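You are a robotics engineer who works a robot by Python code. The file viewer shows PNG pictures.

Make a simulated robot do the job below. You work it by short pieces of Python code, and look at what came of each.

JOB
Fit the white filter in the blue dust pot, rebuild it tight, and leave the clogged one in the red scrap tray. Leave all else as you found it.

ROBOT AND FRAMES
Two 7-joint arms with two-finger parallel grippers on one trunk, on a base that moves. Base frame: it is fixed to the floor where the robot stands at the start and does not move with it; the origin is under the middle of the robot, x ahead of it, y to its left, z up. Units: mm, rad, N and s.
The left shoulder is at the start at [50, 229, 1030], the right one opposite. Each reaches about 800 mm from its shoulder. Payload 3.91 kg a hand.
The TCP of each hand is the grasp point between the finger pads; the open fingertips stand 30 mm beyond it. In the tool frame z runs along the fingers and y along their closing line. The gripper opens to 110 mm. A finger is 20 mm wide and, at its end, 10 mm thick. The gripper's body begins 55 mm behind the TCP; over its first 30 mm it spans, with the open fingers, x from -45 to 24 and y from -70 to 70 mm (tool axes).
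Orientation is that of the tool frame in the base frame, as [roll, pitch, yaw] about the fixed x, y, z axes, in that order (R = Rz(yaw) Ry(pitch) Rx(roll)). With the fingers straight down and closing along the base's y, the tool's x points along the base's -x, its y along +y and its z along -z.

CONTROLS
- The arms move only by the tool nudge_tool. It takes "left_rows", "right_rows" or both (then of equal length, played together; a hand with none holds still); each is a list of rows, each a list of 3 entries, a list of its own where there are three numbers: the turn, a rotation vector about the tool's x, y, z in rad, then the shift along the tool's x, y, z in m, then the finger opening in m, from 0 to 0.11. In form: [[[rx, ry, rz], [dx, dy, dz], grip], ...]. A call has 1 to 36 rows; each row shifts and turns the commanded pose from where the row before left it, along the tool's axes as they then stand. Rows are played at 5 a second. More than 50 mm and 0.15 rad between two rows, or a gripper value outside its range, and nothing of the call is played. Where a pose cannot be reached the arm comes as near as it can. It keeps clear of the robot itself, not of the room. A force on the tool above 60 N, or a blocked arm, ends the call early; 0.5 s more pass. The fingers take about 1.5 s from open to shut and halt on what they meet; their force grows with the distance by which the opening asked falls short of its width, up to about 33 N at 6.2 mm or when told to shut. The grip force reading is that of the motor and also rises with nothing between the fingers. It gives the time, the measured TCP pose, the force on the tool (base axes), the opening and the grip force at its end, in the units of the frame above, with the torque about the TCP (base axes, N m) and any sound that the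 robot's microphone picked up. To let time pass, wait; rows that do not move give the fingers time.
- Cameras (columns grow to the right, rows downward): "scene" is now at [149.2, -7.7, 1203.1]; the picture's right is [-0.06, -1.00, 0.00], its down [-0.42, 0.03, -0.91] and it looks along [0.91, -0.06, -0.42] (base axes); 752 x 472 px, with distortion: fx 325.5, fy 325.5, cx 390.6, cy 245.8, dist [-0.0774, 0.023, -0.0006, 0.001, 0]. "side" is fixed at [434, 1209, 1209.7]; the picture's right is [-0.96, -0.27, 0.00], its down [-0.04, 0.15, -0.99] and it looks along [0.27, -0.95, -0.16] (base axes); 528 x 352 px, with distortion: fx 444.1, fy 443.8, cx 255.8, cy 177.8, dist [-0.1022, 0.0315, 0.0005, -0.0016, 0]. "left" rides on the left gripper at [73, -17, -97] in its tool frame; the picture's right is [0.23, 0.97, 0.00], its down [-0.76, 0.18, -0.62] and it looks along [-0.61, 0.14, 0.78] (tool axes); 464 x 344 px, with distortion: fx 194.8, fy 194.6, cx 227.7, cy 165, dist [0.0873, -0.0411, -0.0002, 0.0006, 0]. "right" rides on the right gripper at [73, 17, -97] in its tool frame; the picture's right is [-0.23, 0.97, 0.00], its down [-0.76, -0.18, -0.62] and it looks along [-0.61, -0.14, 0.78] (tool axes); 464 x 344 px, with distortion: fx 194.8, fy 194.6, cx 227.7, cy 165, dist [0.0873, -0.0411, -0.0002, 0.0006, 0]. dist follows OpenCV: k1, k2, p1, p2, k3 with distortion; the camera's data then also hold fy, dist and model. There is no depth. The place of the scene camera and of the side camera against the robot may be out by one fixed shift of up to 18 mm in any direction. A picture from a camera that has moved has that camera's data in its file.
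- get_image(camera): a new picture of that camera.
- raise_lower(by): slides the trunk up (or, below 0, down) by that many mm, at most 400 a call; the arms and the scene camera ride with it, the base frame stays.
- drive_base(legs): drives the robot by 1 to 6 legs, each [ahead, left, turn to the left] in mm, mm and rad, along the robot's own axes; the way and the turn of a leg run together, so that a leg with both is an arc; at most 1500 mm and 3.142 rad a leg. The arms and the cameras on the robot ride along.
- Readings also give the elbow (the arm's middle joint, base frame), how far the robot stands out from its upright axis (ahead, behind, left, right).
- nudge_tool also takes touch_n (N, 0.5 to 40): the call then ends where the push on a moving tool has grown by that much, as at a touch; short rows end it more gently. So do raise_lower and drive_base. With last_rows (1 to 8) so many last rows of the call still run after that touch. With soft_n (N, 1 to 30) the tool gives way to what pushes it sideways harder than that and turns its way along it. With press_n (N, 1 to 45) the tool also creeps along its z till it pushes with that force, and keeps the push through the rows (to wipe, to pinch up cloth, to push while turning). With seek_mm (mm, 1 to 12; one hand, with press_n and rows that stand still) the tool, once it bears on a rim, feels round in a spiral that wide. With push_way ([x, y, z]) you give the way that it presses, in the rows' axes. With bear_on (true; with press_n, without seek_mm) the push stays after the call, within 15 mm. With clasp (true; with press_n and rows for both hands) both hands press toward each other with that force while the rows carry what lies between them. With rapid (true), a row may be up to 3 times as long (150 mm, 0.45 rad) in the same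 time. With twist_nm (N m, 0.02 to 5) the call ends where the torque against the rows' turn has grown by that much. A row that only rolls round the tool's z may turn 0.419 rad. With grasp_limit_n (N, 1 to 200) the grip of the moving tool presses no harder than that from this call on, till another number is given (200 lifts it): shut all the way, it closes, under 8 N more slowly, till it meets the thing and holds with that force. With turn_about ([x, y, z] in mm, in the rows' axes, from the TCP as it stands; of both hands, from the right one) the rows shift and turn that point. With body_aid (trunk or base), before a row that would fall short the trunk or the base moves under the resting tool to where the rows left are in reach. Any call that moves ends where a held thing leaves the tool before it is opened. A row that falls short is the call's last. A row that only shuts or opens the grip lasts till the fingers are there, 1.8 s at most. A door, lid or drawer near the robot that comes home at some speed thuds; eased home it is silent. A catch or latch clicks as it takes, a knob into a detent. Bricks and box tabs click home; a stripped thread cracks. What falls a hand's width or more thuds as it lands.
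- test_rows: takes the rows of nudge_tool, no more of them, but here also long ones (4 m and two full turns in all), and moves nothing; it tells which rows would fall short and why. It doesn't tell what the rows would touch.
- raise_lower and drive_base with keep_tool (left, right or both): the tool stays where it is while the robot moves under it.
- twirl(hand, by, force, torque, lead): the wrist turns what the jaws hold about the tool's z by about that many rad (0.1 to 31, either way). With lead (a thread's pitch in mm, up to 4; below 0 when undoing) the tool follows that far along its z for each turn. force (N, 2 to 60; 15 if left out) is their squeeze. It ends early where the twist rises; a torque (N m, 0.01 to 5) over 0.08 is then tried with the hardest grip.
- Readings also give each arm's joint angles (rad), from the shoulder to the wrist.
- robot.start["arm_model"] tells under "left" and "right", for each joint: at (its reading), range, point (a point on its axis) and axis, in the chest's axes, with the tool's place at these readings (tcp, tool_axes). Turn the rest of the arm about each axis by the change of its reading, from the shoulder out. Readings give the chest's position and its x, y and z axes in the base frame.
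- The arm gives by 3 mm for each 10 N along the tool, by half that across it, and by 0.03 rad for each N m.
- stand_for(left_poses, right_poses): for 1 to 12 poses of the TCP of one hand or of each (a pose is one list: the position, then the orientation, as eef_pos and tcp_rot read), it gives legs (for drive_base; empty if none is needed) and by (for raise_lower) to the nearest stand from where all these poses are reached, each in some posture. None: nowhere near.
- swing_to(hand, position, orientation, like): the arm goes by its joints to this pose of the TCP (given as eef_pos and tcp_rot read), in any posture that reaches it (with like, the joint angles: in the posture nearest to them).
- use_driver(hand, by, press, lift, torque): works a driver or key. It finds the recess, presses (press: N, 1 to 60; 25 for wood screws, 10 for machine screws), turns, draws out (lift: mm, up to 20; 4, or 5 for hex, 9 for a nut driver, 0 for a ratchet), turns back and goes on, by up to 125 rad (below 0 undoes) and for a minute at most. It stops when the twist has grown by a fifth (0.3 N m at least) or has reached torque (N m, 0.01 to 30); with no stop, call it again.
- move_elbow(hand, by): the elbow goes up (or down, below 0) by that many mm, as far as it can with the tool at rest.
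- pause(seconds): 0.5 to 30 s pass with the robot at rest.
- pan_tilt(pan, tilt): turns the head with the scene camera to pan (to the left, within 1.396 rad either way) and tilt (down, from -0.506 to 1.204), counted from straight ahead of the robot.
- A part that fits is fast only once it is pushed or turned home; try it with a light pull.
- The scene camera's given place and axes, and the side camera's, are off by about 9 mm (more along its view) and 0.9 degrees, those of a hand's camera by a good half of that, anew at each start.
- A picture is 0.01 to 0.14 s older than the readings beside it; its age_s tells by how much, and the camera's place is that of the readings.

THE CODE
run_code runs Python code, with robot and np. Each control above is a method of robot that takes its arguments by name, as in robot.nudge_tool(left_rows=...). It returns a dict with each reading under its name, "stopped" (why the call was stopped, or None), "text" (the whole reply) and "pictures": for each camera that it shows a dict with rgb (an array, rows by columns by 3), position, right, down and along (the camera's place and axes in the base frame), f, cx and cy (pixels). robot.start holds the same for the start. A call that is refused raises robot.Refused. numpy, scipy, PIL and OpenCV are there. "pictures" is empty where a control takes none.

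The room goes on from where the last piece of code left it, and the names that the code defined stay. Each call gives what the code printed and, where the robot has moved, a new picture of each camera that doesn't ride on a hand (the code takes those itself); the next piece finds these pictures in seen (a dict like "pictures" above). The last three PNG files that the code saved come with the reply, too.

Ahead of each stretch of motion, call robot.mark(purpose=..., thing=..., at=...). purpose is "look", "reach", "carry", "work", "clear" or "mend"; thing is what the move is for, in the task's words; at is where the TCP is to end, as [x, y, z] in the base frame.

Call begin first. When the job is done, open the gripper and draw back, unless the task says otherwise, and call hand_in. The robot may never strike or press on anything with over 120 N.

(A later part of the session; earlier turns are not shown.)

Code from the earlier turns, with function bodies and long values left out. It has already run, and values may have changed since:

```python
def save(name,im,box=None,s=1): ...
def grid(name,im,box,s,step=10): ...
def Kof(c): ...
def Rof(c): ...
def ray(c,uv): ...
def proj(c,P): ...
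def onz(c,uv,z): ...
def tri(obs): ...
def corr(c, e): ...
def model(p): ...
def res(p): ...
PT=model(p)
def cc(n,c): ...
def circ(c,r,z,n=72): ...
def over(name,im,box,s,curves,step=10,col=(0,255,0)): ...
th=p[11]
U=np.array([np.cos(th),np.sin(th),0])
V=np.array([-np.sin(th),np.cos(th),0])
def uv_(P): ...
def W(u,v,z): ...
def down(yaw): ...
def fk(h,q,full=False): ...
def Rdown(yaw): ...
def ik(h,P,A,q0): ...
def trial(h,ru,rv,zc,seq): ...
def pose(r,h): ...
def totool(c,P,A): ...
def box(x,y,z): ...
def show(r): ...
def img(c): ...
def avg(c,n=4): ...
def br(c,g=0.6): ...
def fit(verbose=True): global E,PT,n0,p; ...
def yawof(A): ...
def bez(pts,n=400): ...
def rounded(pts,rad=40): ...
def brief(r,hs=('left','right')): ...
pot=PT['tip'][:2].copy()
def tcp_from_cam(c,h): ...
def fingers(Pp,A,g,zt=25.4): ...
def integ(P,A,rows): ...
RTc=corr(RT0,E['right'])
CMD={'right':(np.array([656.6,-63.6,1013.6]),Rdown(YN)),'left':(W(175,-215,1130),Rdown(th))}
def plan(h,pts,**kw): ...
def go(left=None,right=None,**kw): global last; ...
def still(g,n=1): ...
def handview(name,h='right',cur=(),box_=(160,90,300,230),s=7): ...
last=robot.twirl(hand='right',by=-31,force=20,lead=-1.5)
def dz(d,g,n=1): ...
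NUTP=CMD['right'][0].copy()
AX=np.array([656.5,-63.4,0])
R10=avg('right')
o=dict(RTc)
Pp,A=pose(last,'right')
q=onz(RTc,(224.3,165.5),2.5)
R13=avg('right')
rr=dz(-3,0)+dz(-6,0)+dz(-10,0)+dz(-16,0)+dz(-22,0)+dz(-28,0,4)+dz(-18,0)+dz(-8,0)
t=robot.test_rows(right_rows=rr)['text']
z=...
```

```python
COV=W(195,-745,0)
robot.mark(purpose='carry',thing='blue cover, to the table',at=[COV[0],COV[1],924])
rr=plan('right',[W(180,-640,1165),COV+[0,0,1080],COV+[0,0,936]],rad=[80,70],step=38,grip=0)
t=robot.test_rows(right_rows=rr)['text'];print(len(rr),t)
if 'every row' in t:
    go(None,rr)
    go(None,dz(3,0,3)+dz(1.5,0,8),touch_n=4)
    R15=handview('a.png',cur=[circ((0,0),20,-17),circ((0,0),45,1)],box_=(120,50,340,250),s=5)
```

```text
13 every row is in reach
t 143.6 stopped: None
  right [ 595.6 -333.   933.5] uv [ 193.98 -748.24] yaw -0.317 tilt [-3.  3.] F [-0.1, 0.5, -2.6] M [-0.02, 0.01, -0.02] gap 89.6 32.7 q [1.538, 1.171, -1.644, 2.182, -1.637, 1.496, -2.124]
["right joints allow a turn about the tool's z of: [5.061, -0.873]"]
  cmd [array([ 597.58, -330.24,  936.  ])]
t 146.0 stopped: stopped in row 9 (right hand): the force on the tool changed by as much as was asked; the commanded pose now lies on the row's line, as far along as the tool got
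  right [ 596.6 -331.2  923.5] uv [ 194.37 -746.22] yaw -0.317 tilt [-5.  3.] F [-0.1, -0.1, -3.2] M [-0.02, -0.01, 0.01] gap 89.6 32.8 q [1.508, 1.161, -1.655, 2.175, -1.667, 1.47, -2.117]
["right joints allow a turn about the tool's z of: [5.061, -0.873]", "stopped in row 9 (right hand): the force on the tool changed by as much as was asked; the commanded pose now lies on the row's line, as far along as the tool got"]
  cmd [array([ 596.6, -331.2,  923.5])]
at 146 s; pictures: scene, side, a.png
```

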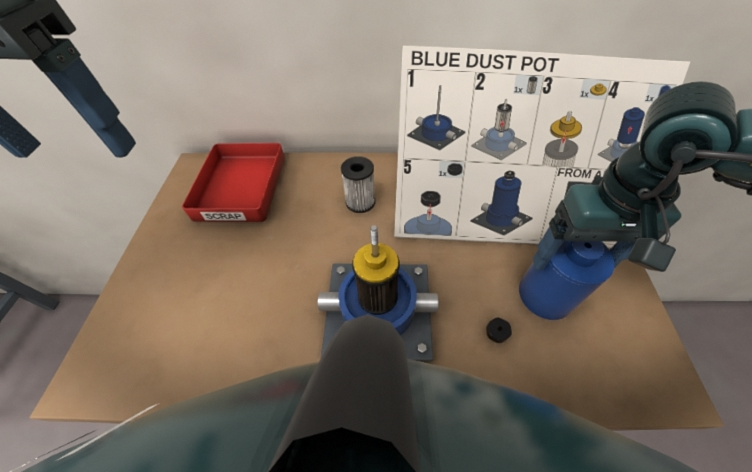

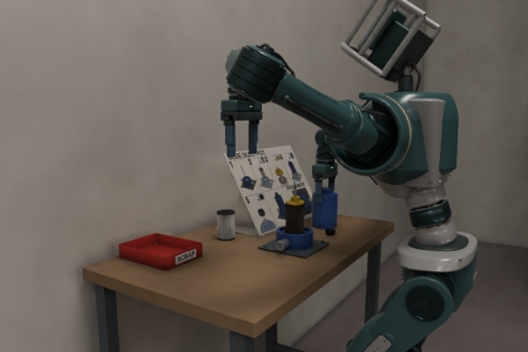

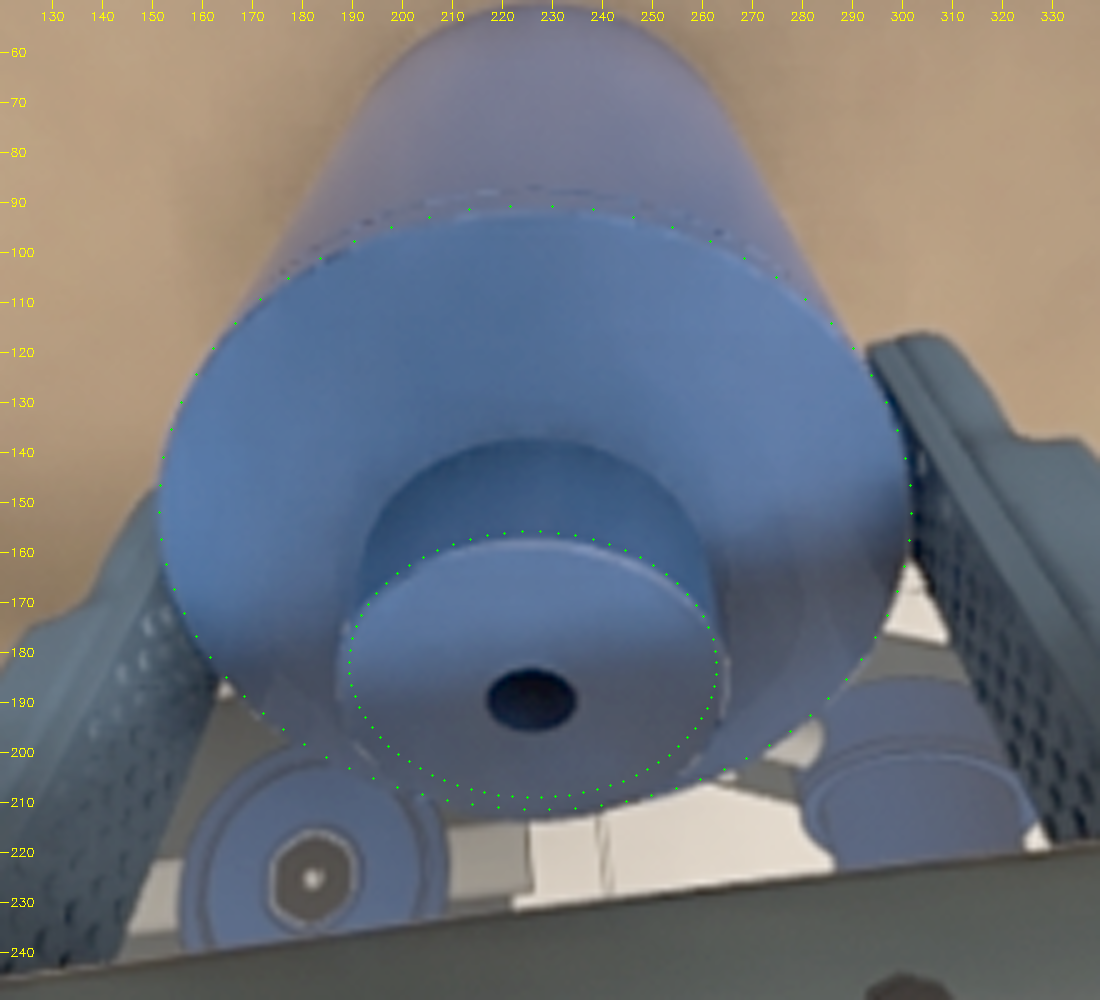

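```python
CMD['right']=(np.array([597.3,-330.6,923.5]),Rdown(th));COVP=CMD['right'][0].copy()
robot.mark(purpose='clear',thing='blue cover',at=list(COVP+[0,0,60]))
go(None,dz(0.6,0)+still(104,1))
R16=avg('right')
robot.mark(purpose='reach',thing='yellow washer on the clogged filter',at=list(AX+[0,0,973]))
rr=plan('right',[COVP*[1,1,0]+[0,0,1070],AX+[0,0,1078],AX+[0,0,1012]],yaw=th,grip=46,rad=[60,45],gw=(0.25,0.7),step=40)
t=robot.test_rows(right_rows=rr)['text'];print(len(rr),t)
if 'every row' in t:
    go(None,rr)
    z=last['right_eef_pos'][2]
    R17=handview('a.png',cur=[circ((0,0),4,z-1008,24),circ((0,0),13,z-959),circ((0,0),13,z-944),circ((0,0),28,z-944)],box_=(160,60,300,200),s=7)
o=dict(RTc);o['rgb']=br(R16)['rgb'];over('b.png',o,(120,50,340,250),5,[circ((0,0),20,-17),circ((0,0),45,1)]);
```

```text
t 146.8 stopped: None
  right [ 597.3 -332.2  922.6] uv [ 195.35 -746.95] yaw -0.317 tilt [-5.  3.] F [0.1, -0.6, 0.0] M [0.0, -0.02, 0.01] gap 103.9 0.1 q [1.508, 1.162, -1.655, 2.178, -1.669, 1.47, -2.117]
["right joints allow a turn about the tool's z of: [5.061, -0.873]"]
  cmd [array([ 597.3, -330.6,  922.9])]
13 every row is in reach
t 149.8 stopped: None
  right [ 656.8  -63.6 1009.1] uv [ 167.73 -473.23] yaw -0.317 tilt [-4. -3.] F [-0.2, 0.1, 0.1] M [-0.01, 0.02, -0.03] gap 45.5 0.0 q [1.726, 0.248, -1.576, 1.932, -1.414, 1.555, -1.454]
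["right joints allow a turn about the tool's z of: [5.236, -1.571]"]
  cmd [array([ 656.5,  -63.4, 1012. ])]
at 150 s; pictures: scene, side, a.png, b.png
```

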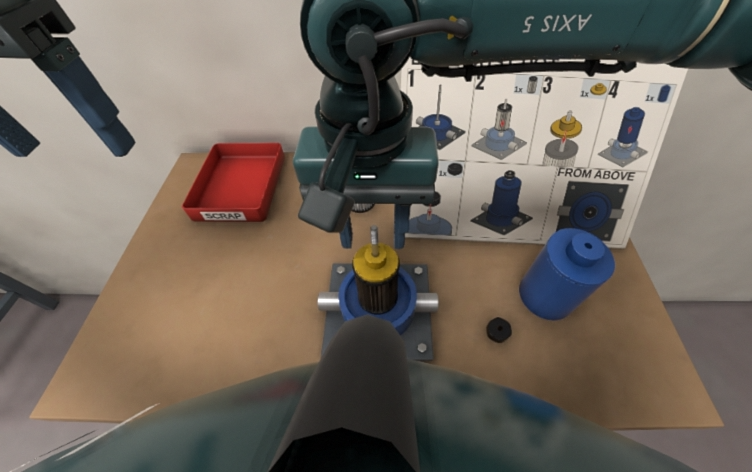

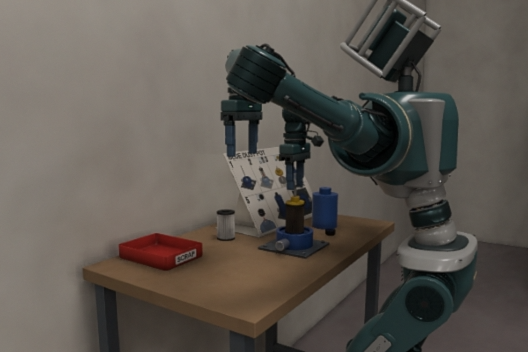

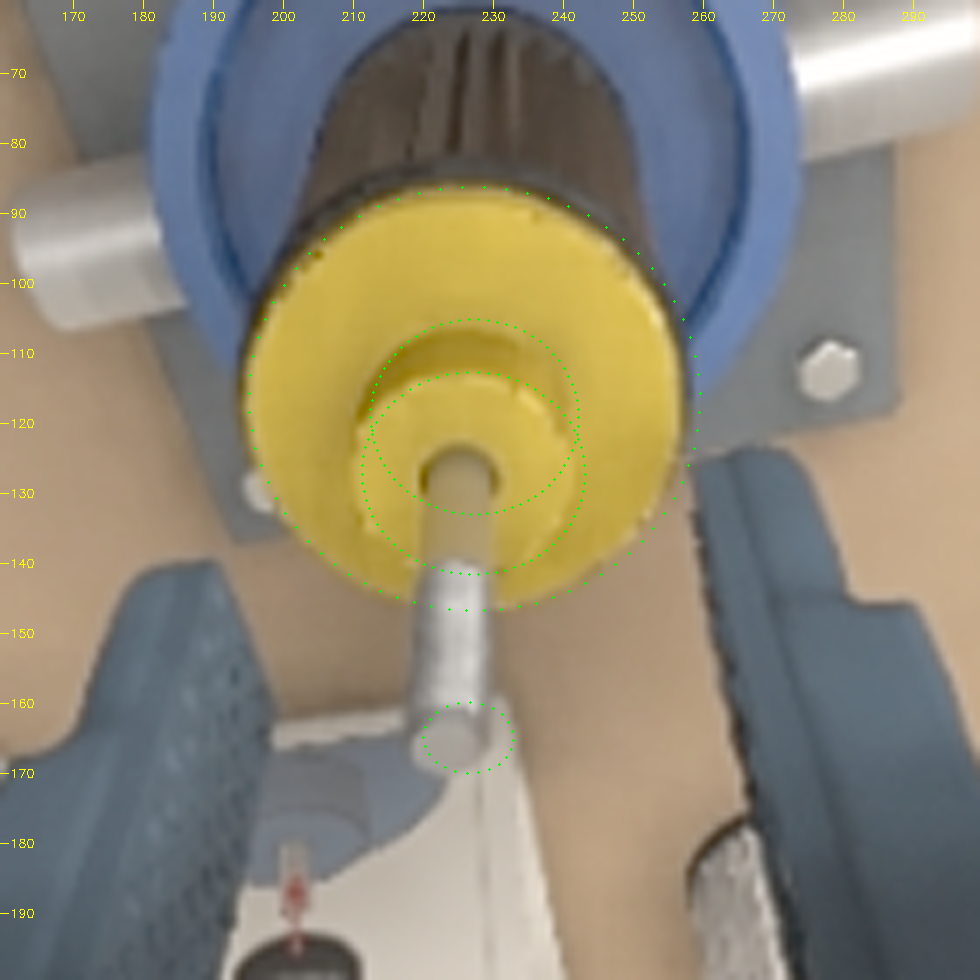

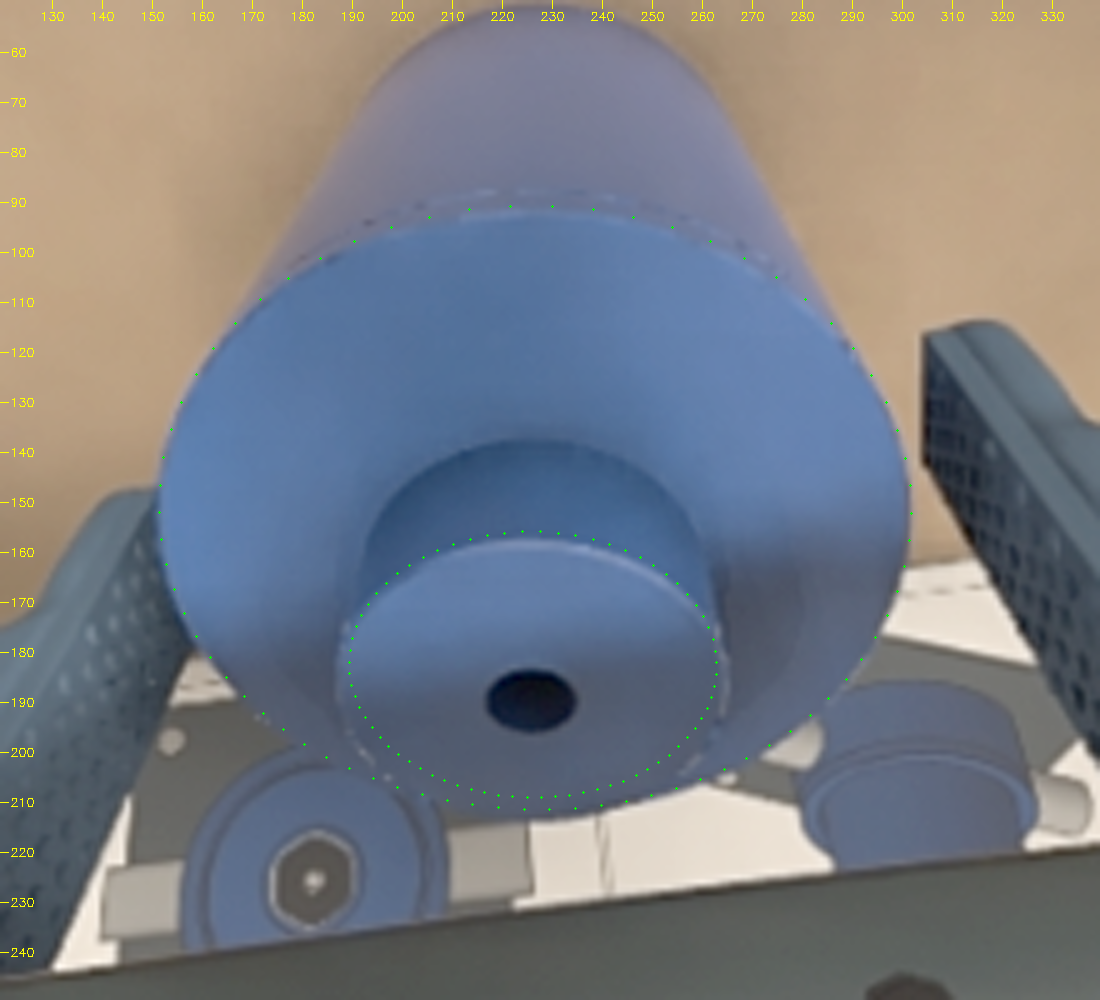

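```python
rr=plan('right',[[656.8,-64.3,975]],grip=38,n=4)
go(None,rr)
z=last['right_eef_pos'][2]
R18=handview('a.png',cur=[circ((0,0),4,z-1008,24),circ((0,0),12.5,z-959),circ((0,0),12.5,z-944),circ((0,0),27,z-944)],box_=(160,90,300,230),s=7)
sd4=avg('side');over('b.png',br(cc('side',sd4)),(270,165,320,240),12,[circ(pot,4,1008,24),circ(pot,27,944)]);
```

```text
t 151.3 stopped: None
  right [655.6 -66.2 974. ] uv [ 167.4  -476.08] yaw -0.320 tilt [-3. -3.] F [0.2, -0.5, 1.4] M [0.01, 0.02, -0.01] gap 37.6 0.0 q [1.684, 0.258, -1.649, 1.953, -1.484, 1.489, -1.449]
["right joints allow a turn about the tool's z of: [5.236, -1.571]"]
  cmd [array([656.8, -64.3, 975. ])]
at 151 s; pictures: scene, side, a.png, b.png
```

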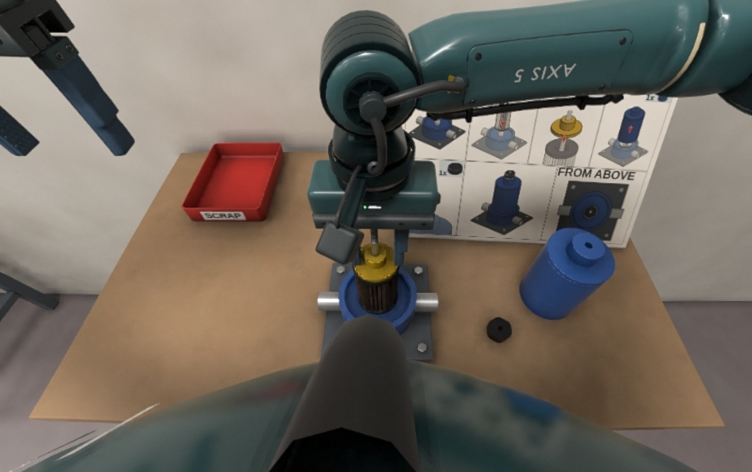

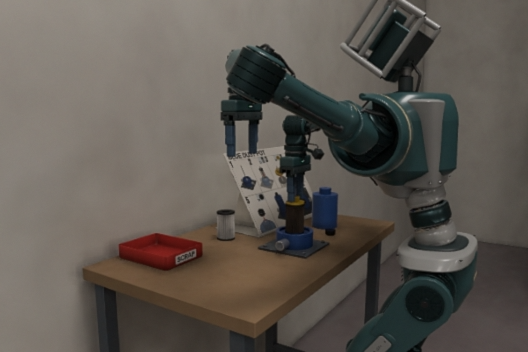

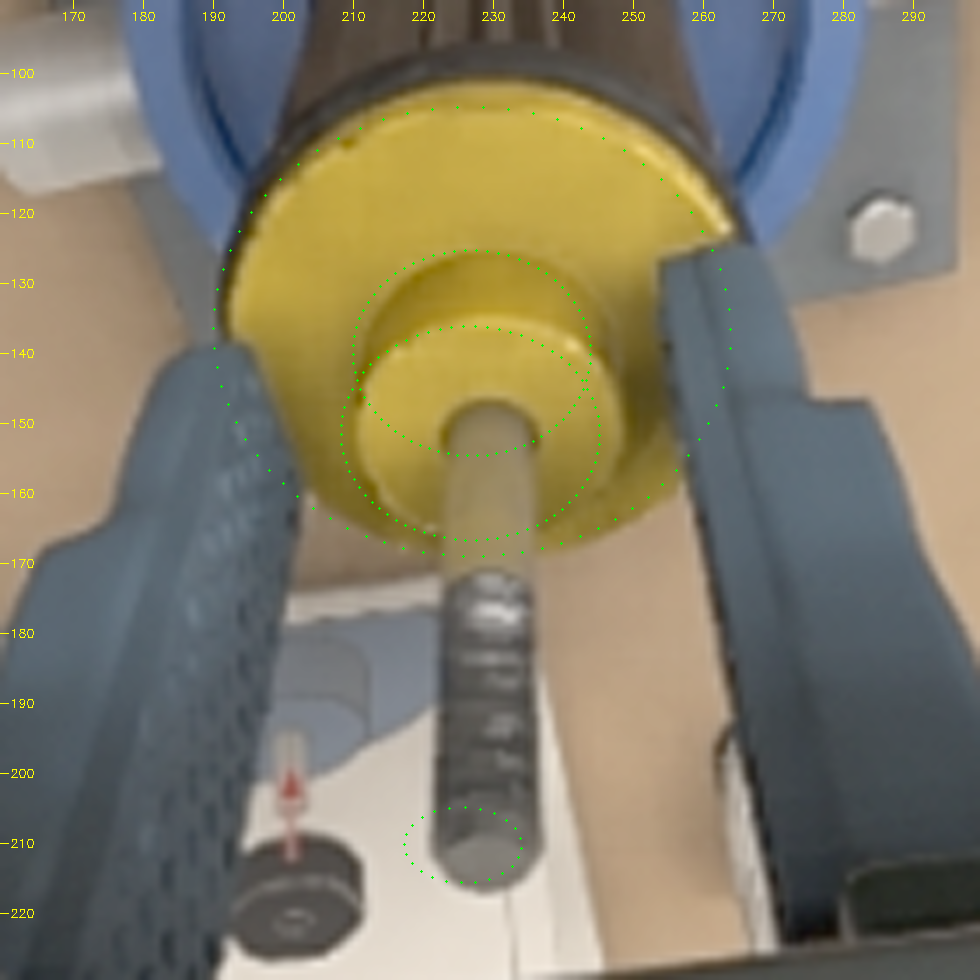

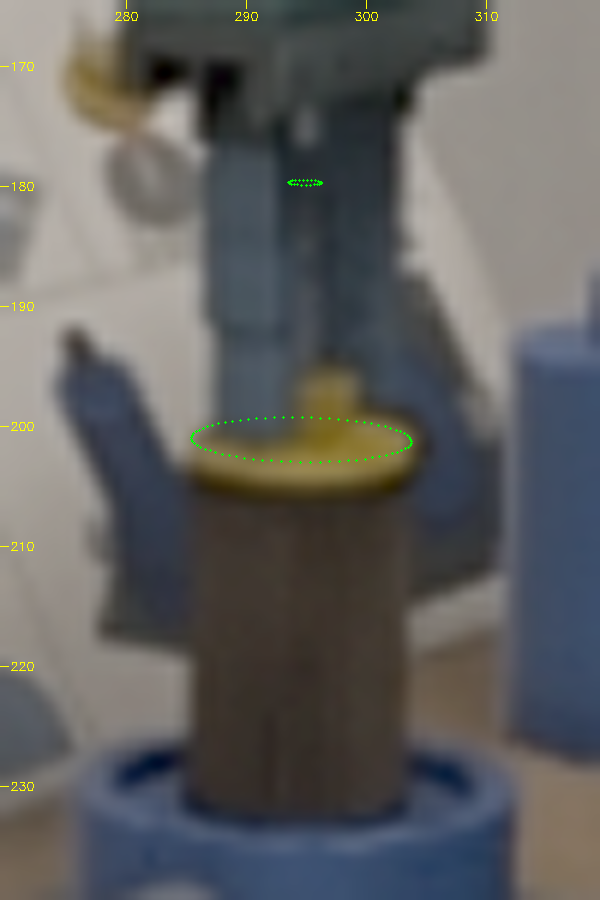

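```python
rr=plan('right',[CMD['right'][0]+1.3*V+[0,0,0.5]],grip=30,n=1)+still(0,2)
go(None,rr)
z=last['right_eef_pos'][2];WASH_GRIP=dict(last);WASH_CMD=CMD['right'][0].copy()
R19=handview('a.png',cur=[circ((0,0),4,z-1008,24),circ((0,0),12.5,z-959),circ((0,0),12.5,z-944),circ((0,0),27,z-944)],box_=(160,90,300,230),s=7)
```

```text
t 152.2 stopped: None
  right [657.  -65.3 974.6] uv [ 168.45 -474.78] yaw -0.320 tilt [-3. -3.] F [0.3, 1.0, 0.5] M [0.06, -0.02, 0.03] gap 25.0 33.1 q [1.686, 0.255, -1.646, 1.948, -1.48, 1.489, -1.449]
["right joints allow a turn about the tool's z of: [5.236, -1.571]"]
  cmd [array([657.21, -63.07, 975.5 ])]
at 152 s; pictures: scene, side, a.png
```

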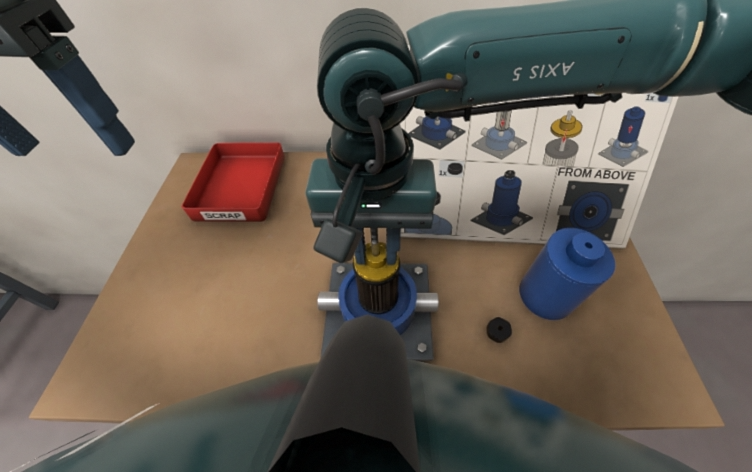

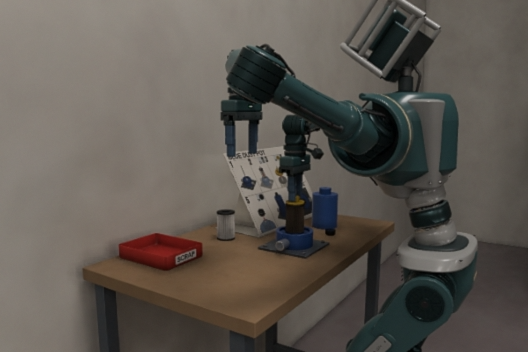

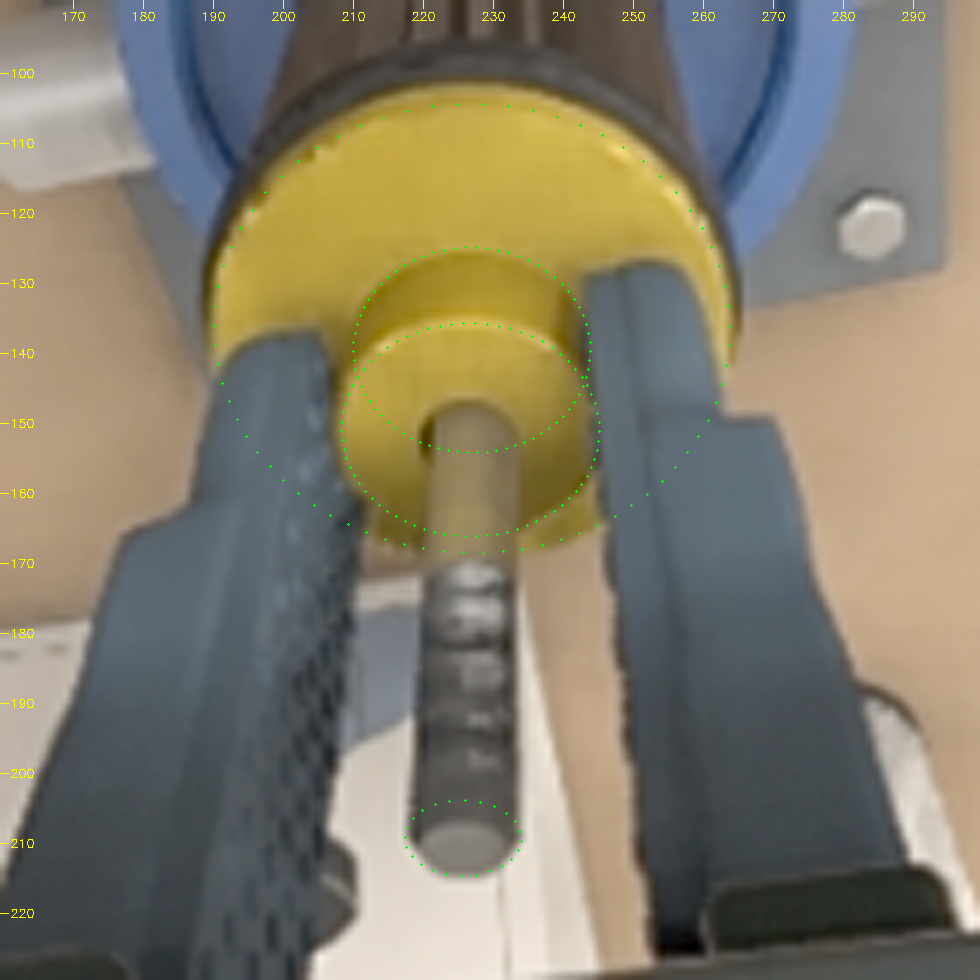

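```python
robot.mark(purpose='carry',thing='yellow washer, off the rod',at=[656.8,-63.4,1075])
rr=plan('right',[[656.8,-63.4,1075]],grip=0,n=8)
go(None,rr)
z=last['right_eef_pos'][2]
R20=handview('a.png',cur=[circ((0,0),12.5,15.5),circ((0,0),27,30.5)],box_=(160,40,300,200),s=6)
sd5=avg('side');over('b.png',br(cc('side',sd5)),(270,135,320,240),10,[circ(pot,4,1008,24),circ(pot,28,938)]);
sc5=avg('scene');over('c.png',cc('scene',sc5),(320,150,440,340),6,[circ(pot,4,1008,24),circ(pot,28,938)]);
```

```text
t 154.2 stopped: None
  right [ 656.1  -63.1 1073.7] uv [ 166.91 -472.98] yaw -0.317 tilt [-5. -1.] F [-0.6, -0.1, -0.8] M [0.02, -0.01, -0.01] gap 25.0 33.2 q [1.834, 0.248, -1.473, 1.881, -1.274, 1.648, -1.478]
["right joints allow a turn about the tool's z of: [5.411, -1.571]"]
  cmd [array([ 656.8,  -63.4, 1075. ])]
at 154 s; pictures: scene, side, a.png, b.png, c.png
```

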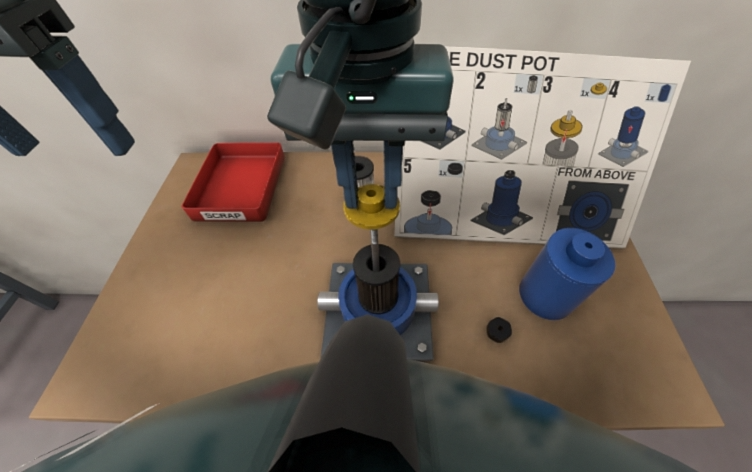

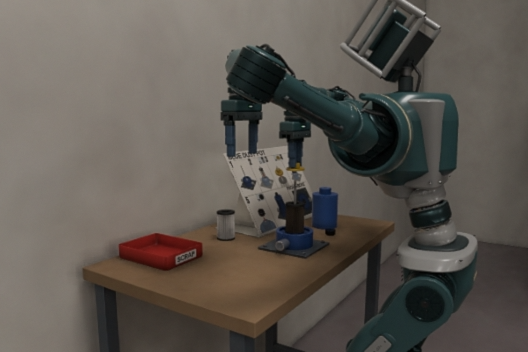

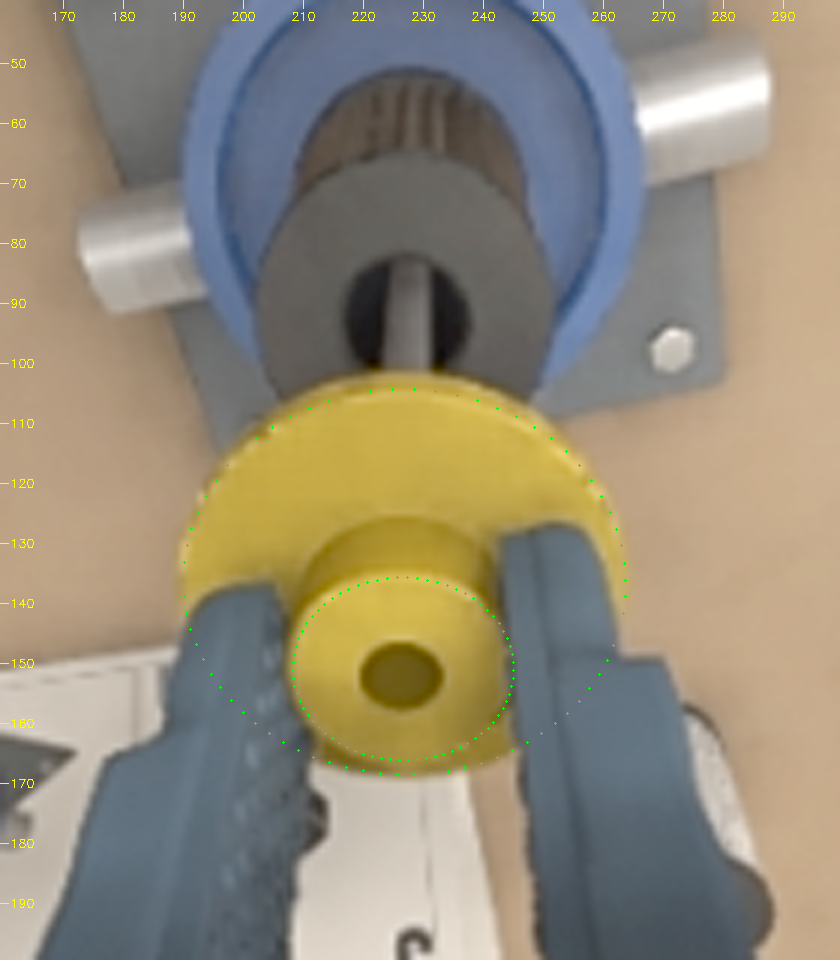

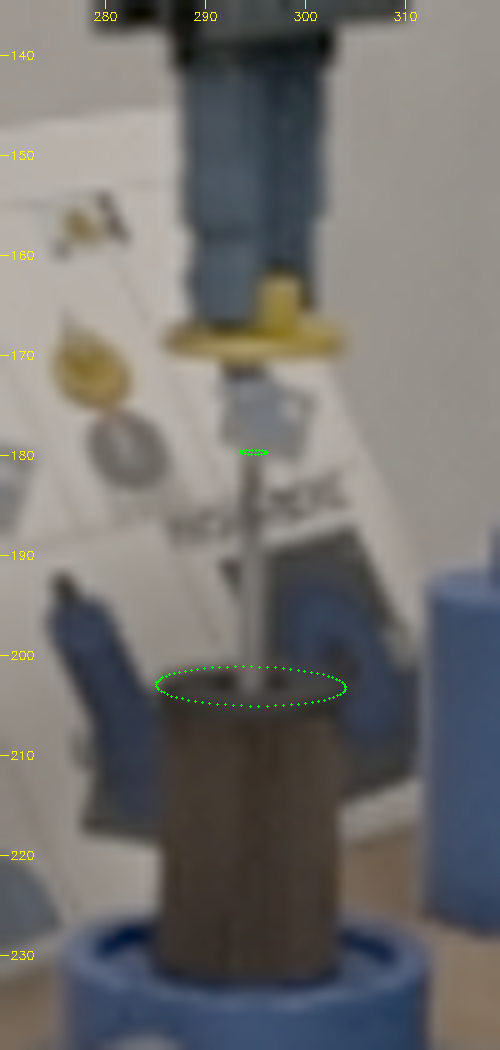

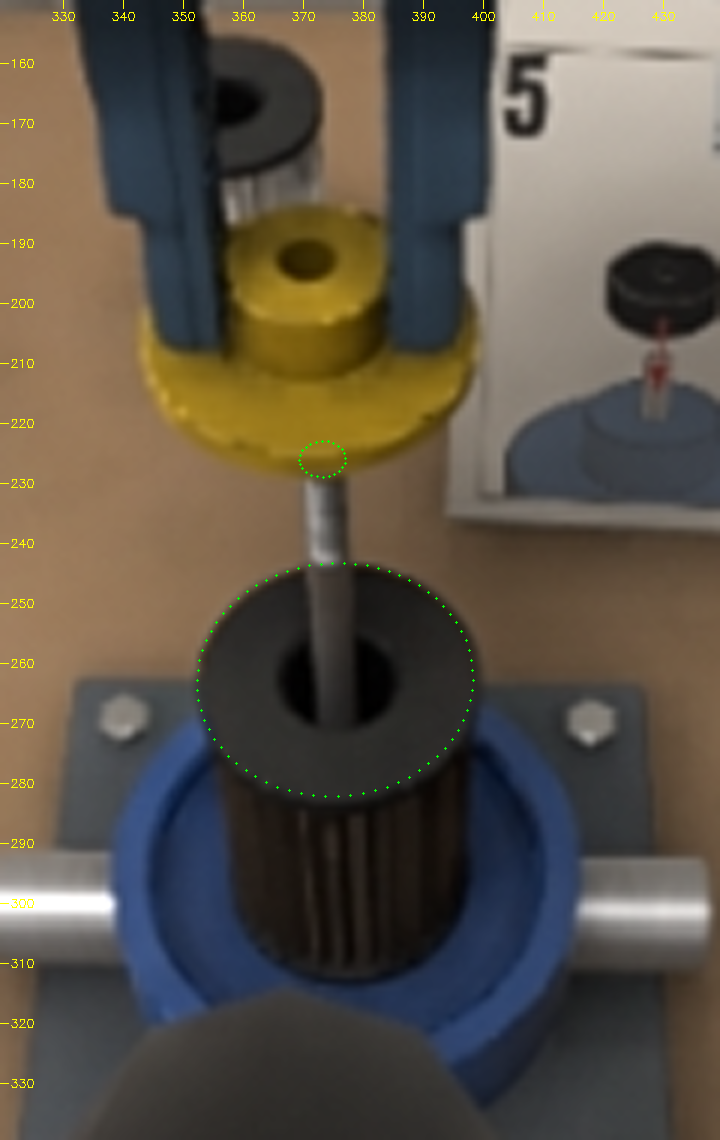

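```python
AXL=np.array([656.0,-62.8,0])
robot.mark(purpose='reach',thing='clogged filter',at=list(AXL+[0,0,955]))
rr=plan('right',[W(160,-690,1085)],grip=0,n=8)+still(0,3)
lr=plan('left',[AXL+[0,0,1090],AXL+[0,0,1005]],yaw=th,grip=76,rad=50,n=11)
t=robot.test_rows(left_rows=lr,right_rows=rr)['text'];print(t,max(np.linalg.norm(r_[1]) for r_ in lr+rr))
if 'every row' in t:
    go(lr,rr)
    z=last['left_eef_pos'][2]
    L3=handview('a.png','left',cur=[circ((0,0),4,z-1008,24),circ((0,0),12,z-938),circ((0,0),28.5,z-938)],box_=(160,60,300,200),s=7)
```

```text
every row is in reach 0.03441039569370761
t 156.8 stopped: None
  left [ 656.9  -65.1 1002.7] uv [ 168.3  -474.62] yaw -0.321 tilt [-1. -4.] F [-0.3, 0.8, 0.0] M [0.01, 0.02, 0.03] gap 76.6 0.0 q [2.142, 0.241, -1.998, 2.002, -1.136, 1.124, -1.611]
  right [ 581.9 -269.7 1083.6] uv [ 161.15 -692.42] yaw -0.319 tilt [-4. -3.] F [0.4, 0.3, 0.1] M [0.0, -0.01, -0.01] gap 25.0 32.4 q [1.827, 1.0, -1.415, 2.227, -1.225, 1.778, -1.861]
["left joints allow a turn about the tool's z of: [1.396, -4.014]", "right joints allow a turn about the tool's z of: [4.887, -1.222]"]
  cmd [array([ 656. ,  -62.8, 1005. ]), array([ 581.57, -267.04, 1085.  ])]
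at 157 s; pictures: scene, side, a.png
```

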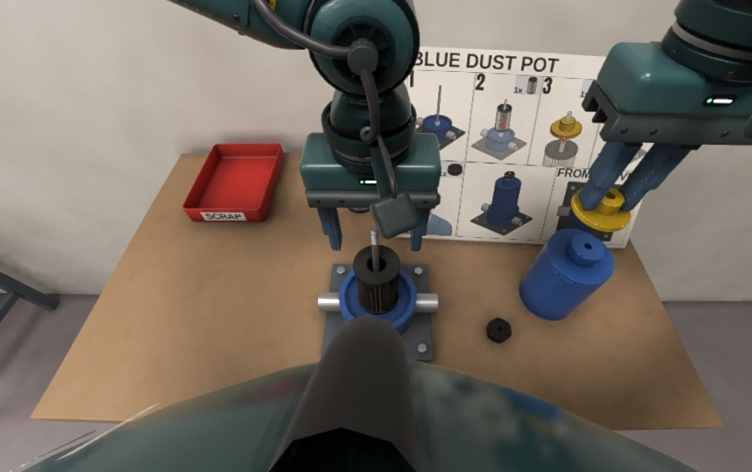

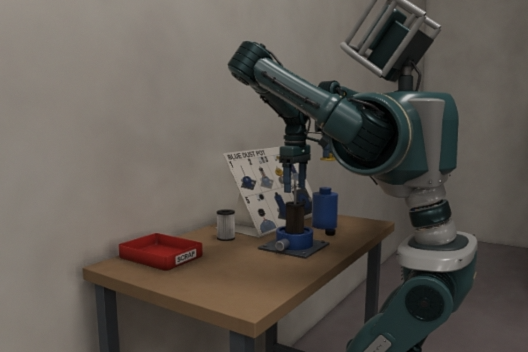

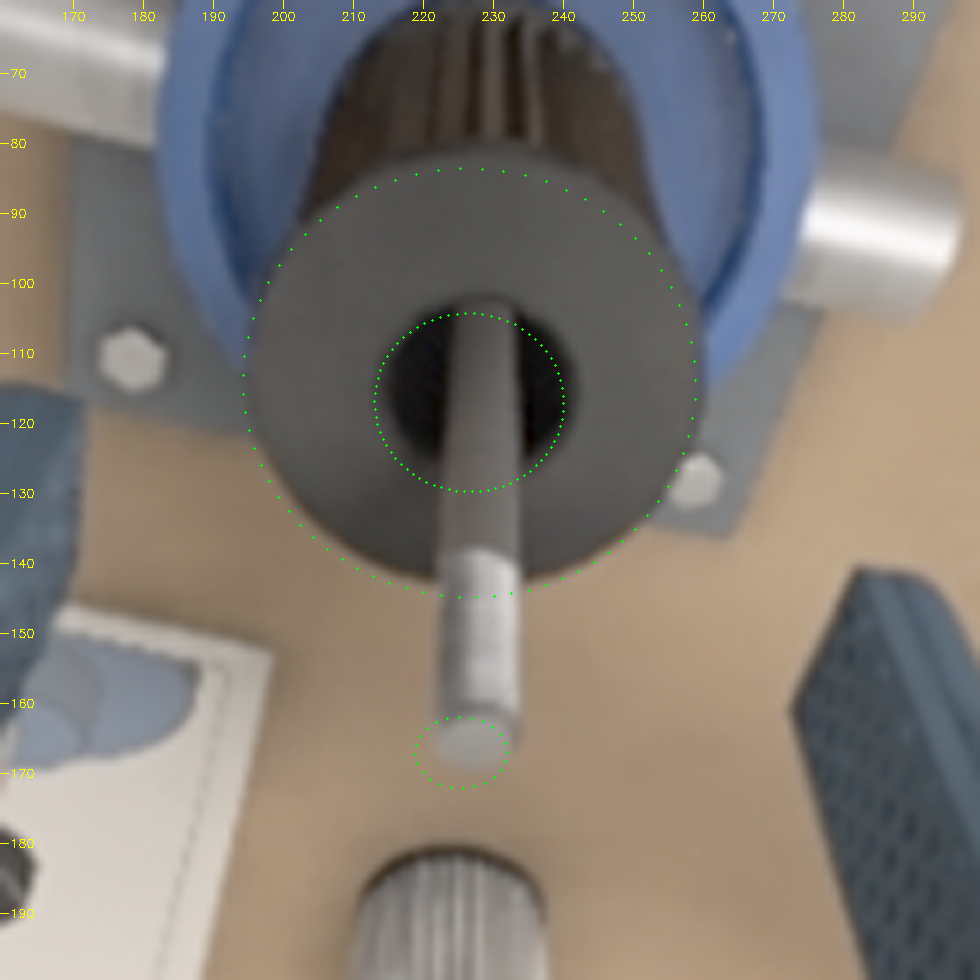

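```python
tg=CMD['left'][0]-1.5*U+1.2*V;tg[2]=955.5
lr=plan('left',[tg],grip=70,n=6)
go(lr,None,touch_n=5)
z=last['left_eef_pos'][2]
L4=handview('a.png','left',cur=[circ((0,0),4,z-1008,24),circ((0,0),12,z-938),circ((0,0),28.5,z-938)],box_=(150,90,310,250),s=6)
sd6=avg('side');over('b.png',br(cc('side',sd6)),(270,160,320,240),12,[circ(pot,4,1008,24),circ(pot,28,938)]);
```

```text
t 159.4 stopped: None
  left [654.3 -62.2 954. ] uv [ 164.92 -472.68] yaw -0.321 tilt [-1. -4.] F [0.0, 0.8, 0.2] M [0.01, -0.02, 0.02] gap 70.1 0.1 q [2.073, 0.197, -2.089, 2.025, -1.246, 1.018, -1.548]
["left joints allow a turn about the tool's z of: [1.396, -5.236]"]
  cmd [array([654.95, -61.19, 955.5 ])]
at 159 s; pictures: scene, side, a.png, b.png
```

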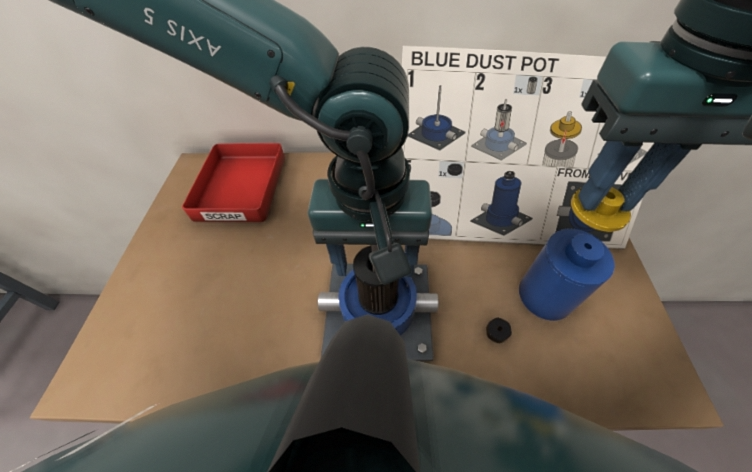

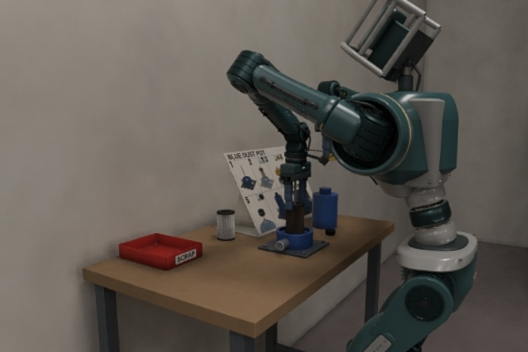

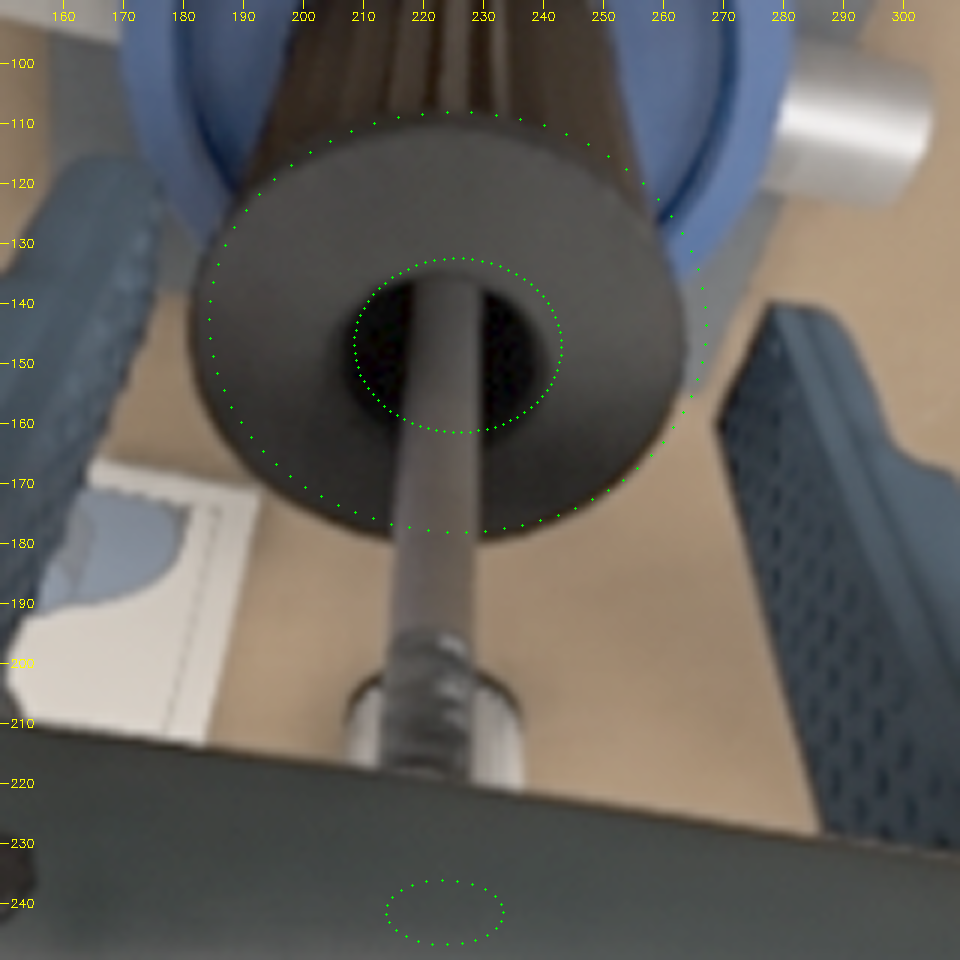

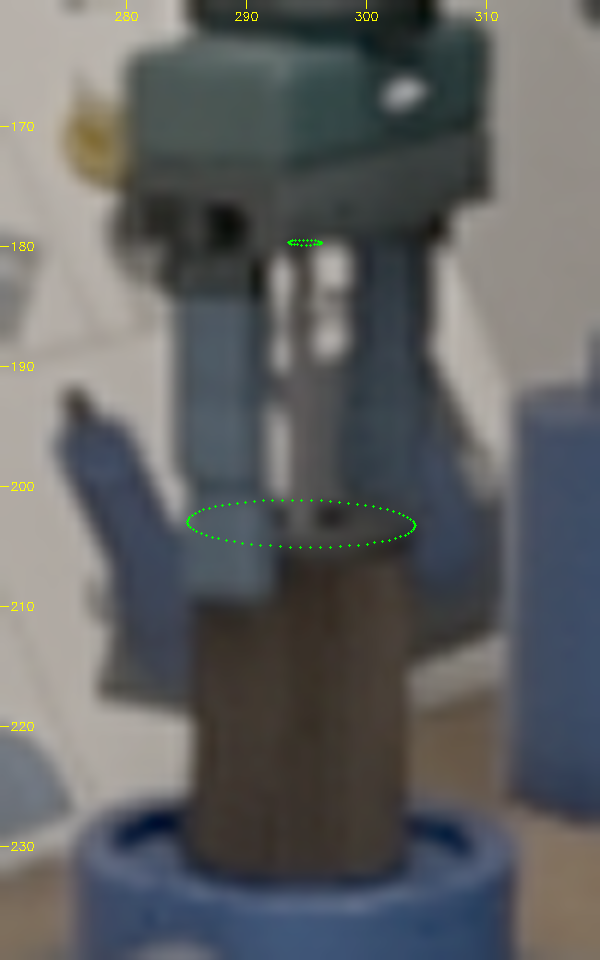

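```python
tg=CMD['left'][0]+1.2*U-1.5*V+[0,0,0.3]
go(plan('left',[tg],grip=62,n=1)+still(0,2),None)
z=last['left_eef_pos'][2];OLD_GRIP=dict(last);OLD_CMD=CMD['left'][0].copy()
L5=handview('a.png','left',cur=[circ((0,0),12,z-938),circ((0,0),28.5,z-938)],box_=(150,40,310,230),s=5)
robot.mark(purpose='carry',thing='clogged filter, off the rod',at=list(AXL+[0,0,1140]))
go(dz(-2,0,2)+dz(-4,0,2)+dz(-8,0,2),None,touch_n=25)
L6=handview('b.png','left',cur=[circ((0,0),12,z-938),circ((0,0),28.5,z-938)],box_=(150,40,310,230),s=5)
```

```text
t 160.4 stopped: None
  left [653.8 -64.6 953.5] uv [ 165.19 -475.12] yaw -0.321 tilt [-0. -5.] F [0.5, 0.1, 0.3] M [-0.01, 0.03, 0.01] gap 57.4 32.7 q [2.073, 0.194, -2.087, 2.019, -1.248, 1.019, -1.546]
["left joints allow a turn about the tool's z of: [1.396, -5.411]"]
  cmd [array([655.62, -62.99, 955.8 ])]
t 162.2 stopped: None
  left [656.1 -62.3 983.3] uv [ 166.66 -472.22] yaw -0.319 tilt [ 1. -2.] F [0.0, 0.1, -0.5] M [-0.01, -0.01, 0.04] gap 57.4 33.0 q [2.115, 0.227, -2.033, 2.019, -1.187, 1.082, -1.58]
["left joints allow a turn about the tool's z of: [1.396, -4.189]"]
  cmd [array([655.62, -62.99, 983.8 ])]
at 162 s; pictures: scene, side, a.png, b.png
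```

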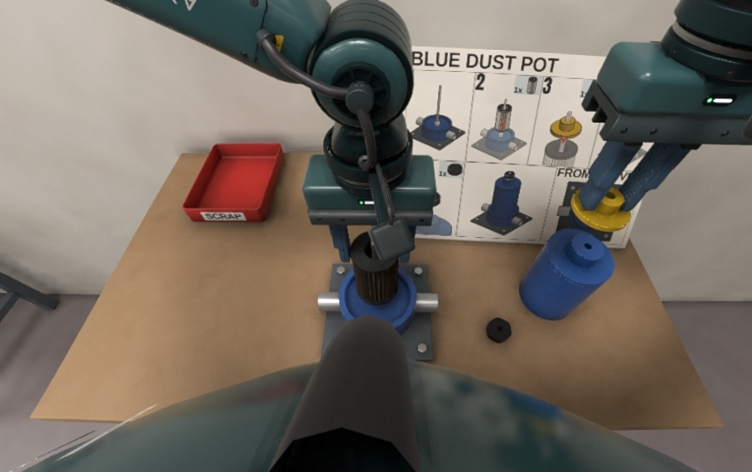

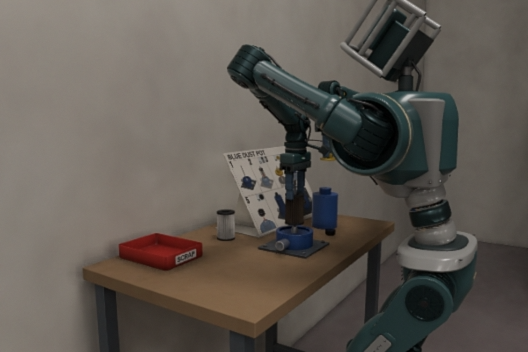

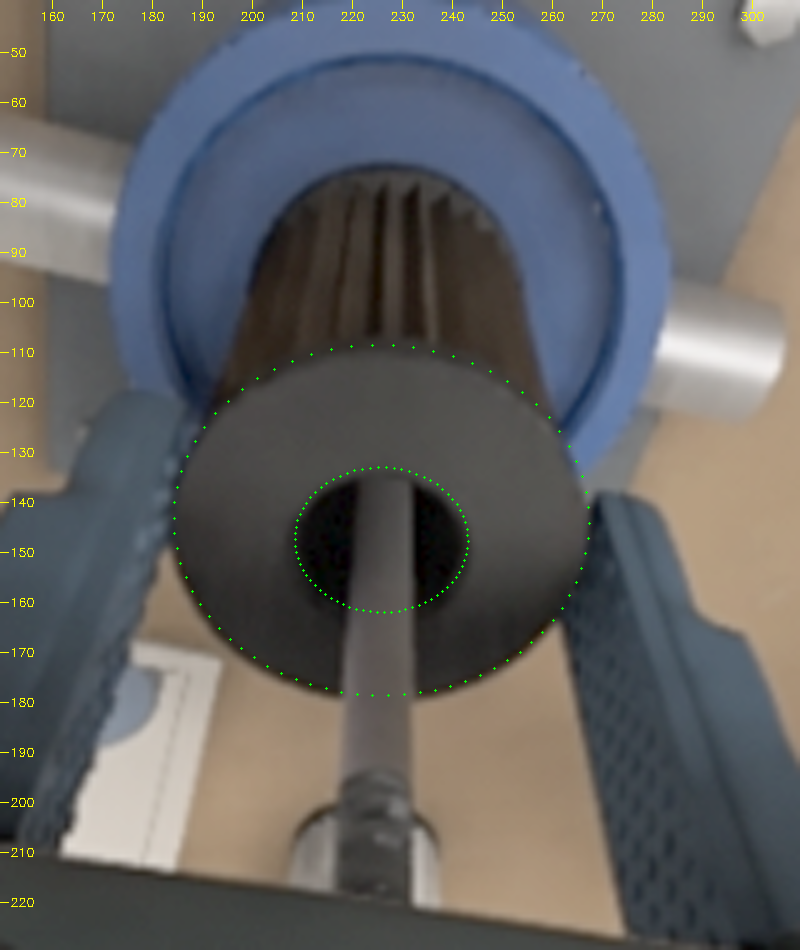

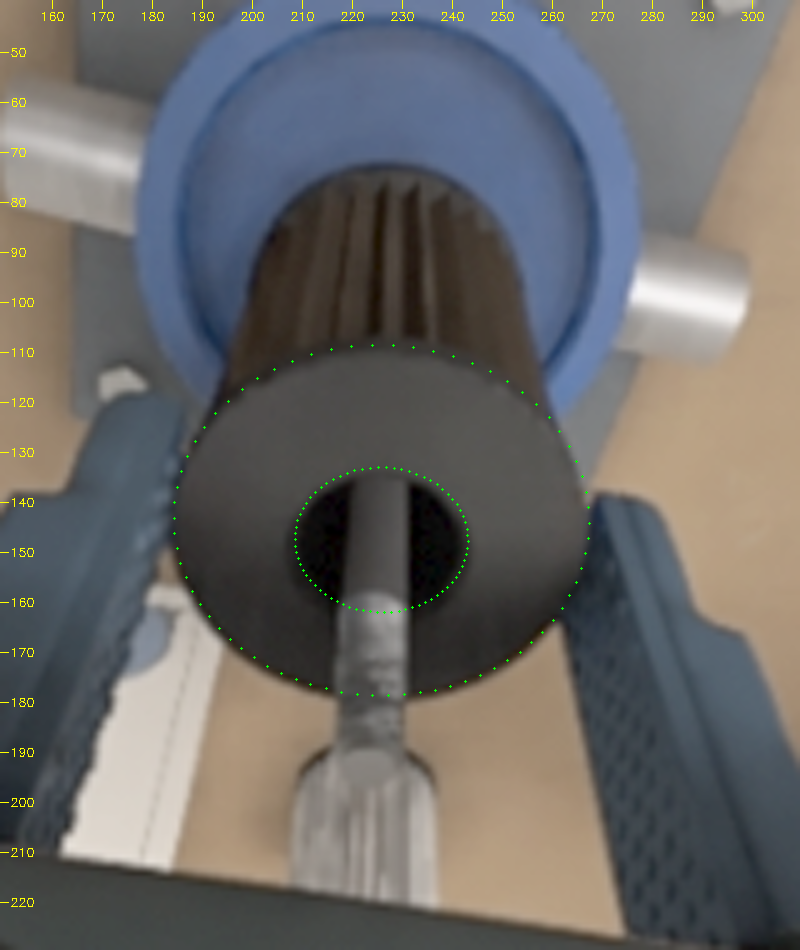

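```python
print([uv_(PT[k]) for k in ['yFL','yFR','yBL','yBR']])
TR=W(412,-180,0)
robot.mark(purpose='carry',thing='clogged filter, to the red scrap tray',at=[TR[0],TR[1],912])
P0=CMD['left'][0]*[1,1,0]
lr=plan('left',[P0+[0,0,1170],TR+[0,0,1060],TR+[0,0,926]],grip=0,rad=[35,90],step=36)
Ps=[integ(*CMD['left'],lr[:i+1])[0] for i in range(len(lr))]
for q in Ps: print(uv_(q),q[2].round())
t=robot.test_rows(left_rows=lr)['text'];print(len(lr),t)
```

```text
[array([ 338.84, -108.32]), array([ 336.06, -254.43]), array([ 523.7 , -107.47]), array([ 522.37, -254.11])]
[ 166.42 -473.02] 1001.0
[ 166.42 -473.02] 1036.0
[ 166.42 -473.02] 1070.0
[ 166.42 -473.02] 1105.0
[ 166.51 -472.92] 1139.0
[ 179.4  -457.54] 1162.0
[ 200.92 -431.86] 1155.0
[ 222.24 -406.42] 1145.0
[ 243.55 -380.99] 1135.0
[ 264.87 -355.56] 1126.0
[ 286.18 -330.12] 1116.0
[ 307.5  -304.69] 1107.0
[ 328.81 -279.26] 1097.0
[ 350.13 -253.82] 1088.0
[ 371.08 -228.82] 1077.0
[ 389.68 -206.64] 1058.0
[ 403.32 -190.35] 1031.0
[ 410.43 -181.88] 998.0
[ 412. -180.] 964.0
[ 412. -180.] 938.0
[ 412. -180.] 926.0
21 every row is in reach
at 162 s; pictures: scene, side
```

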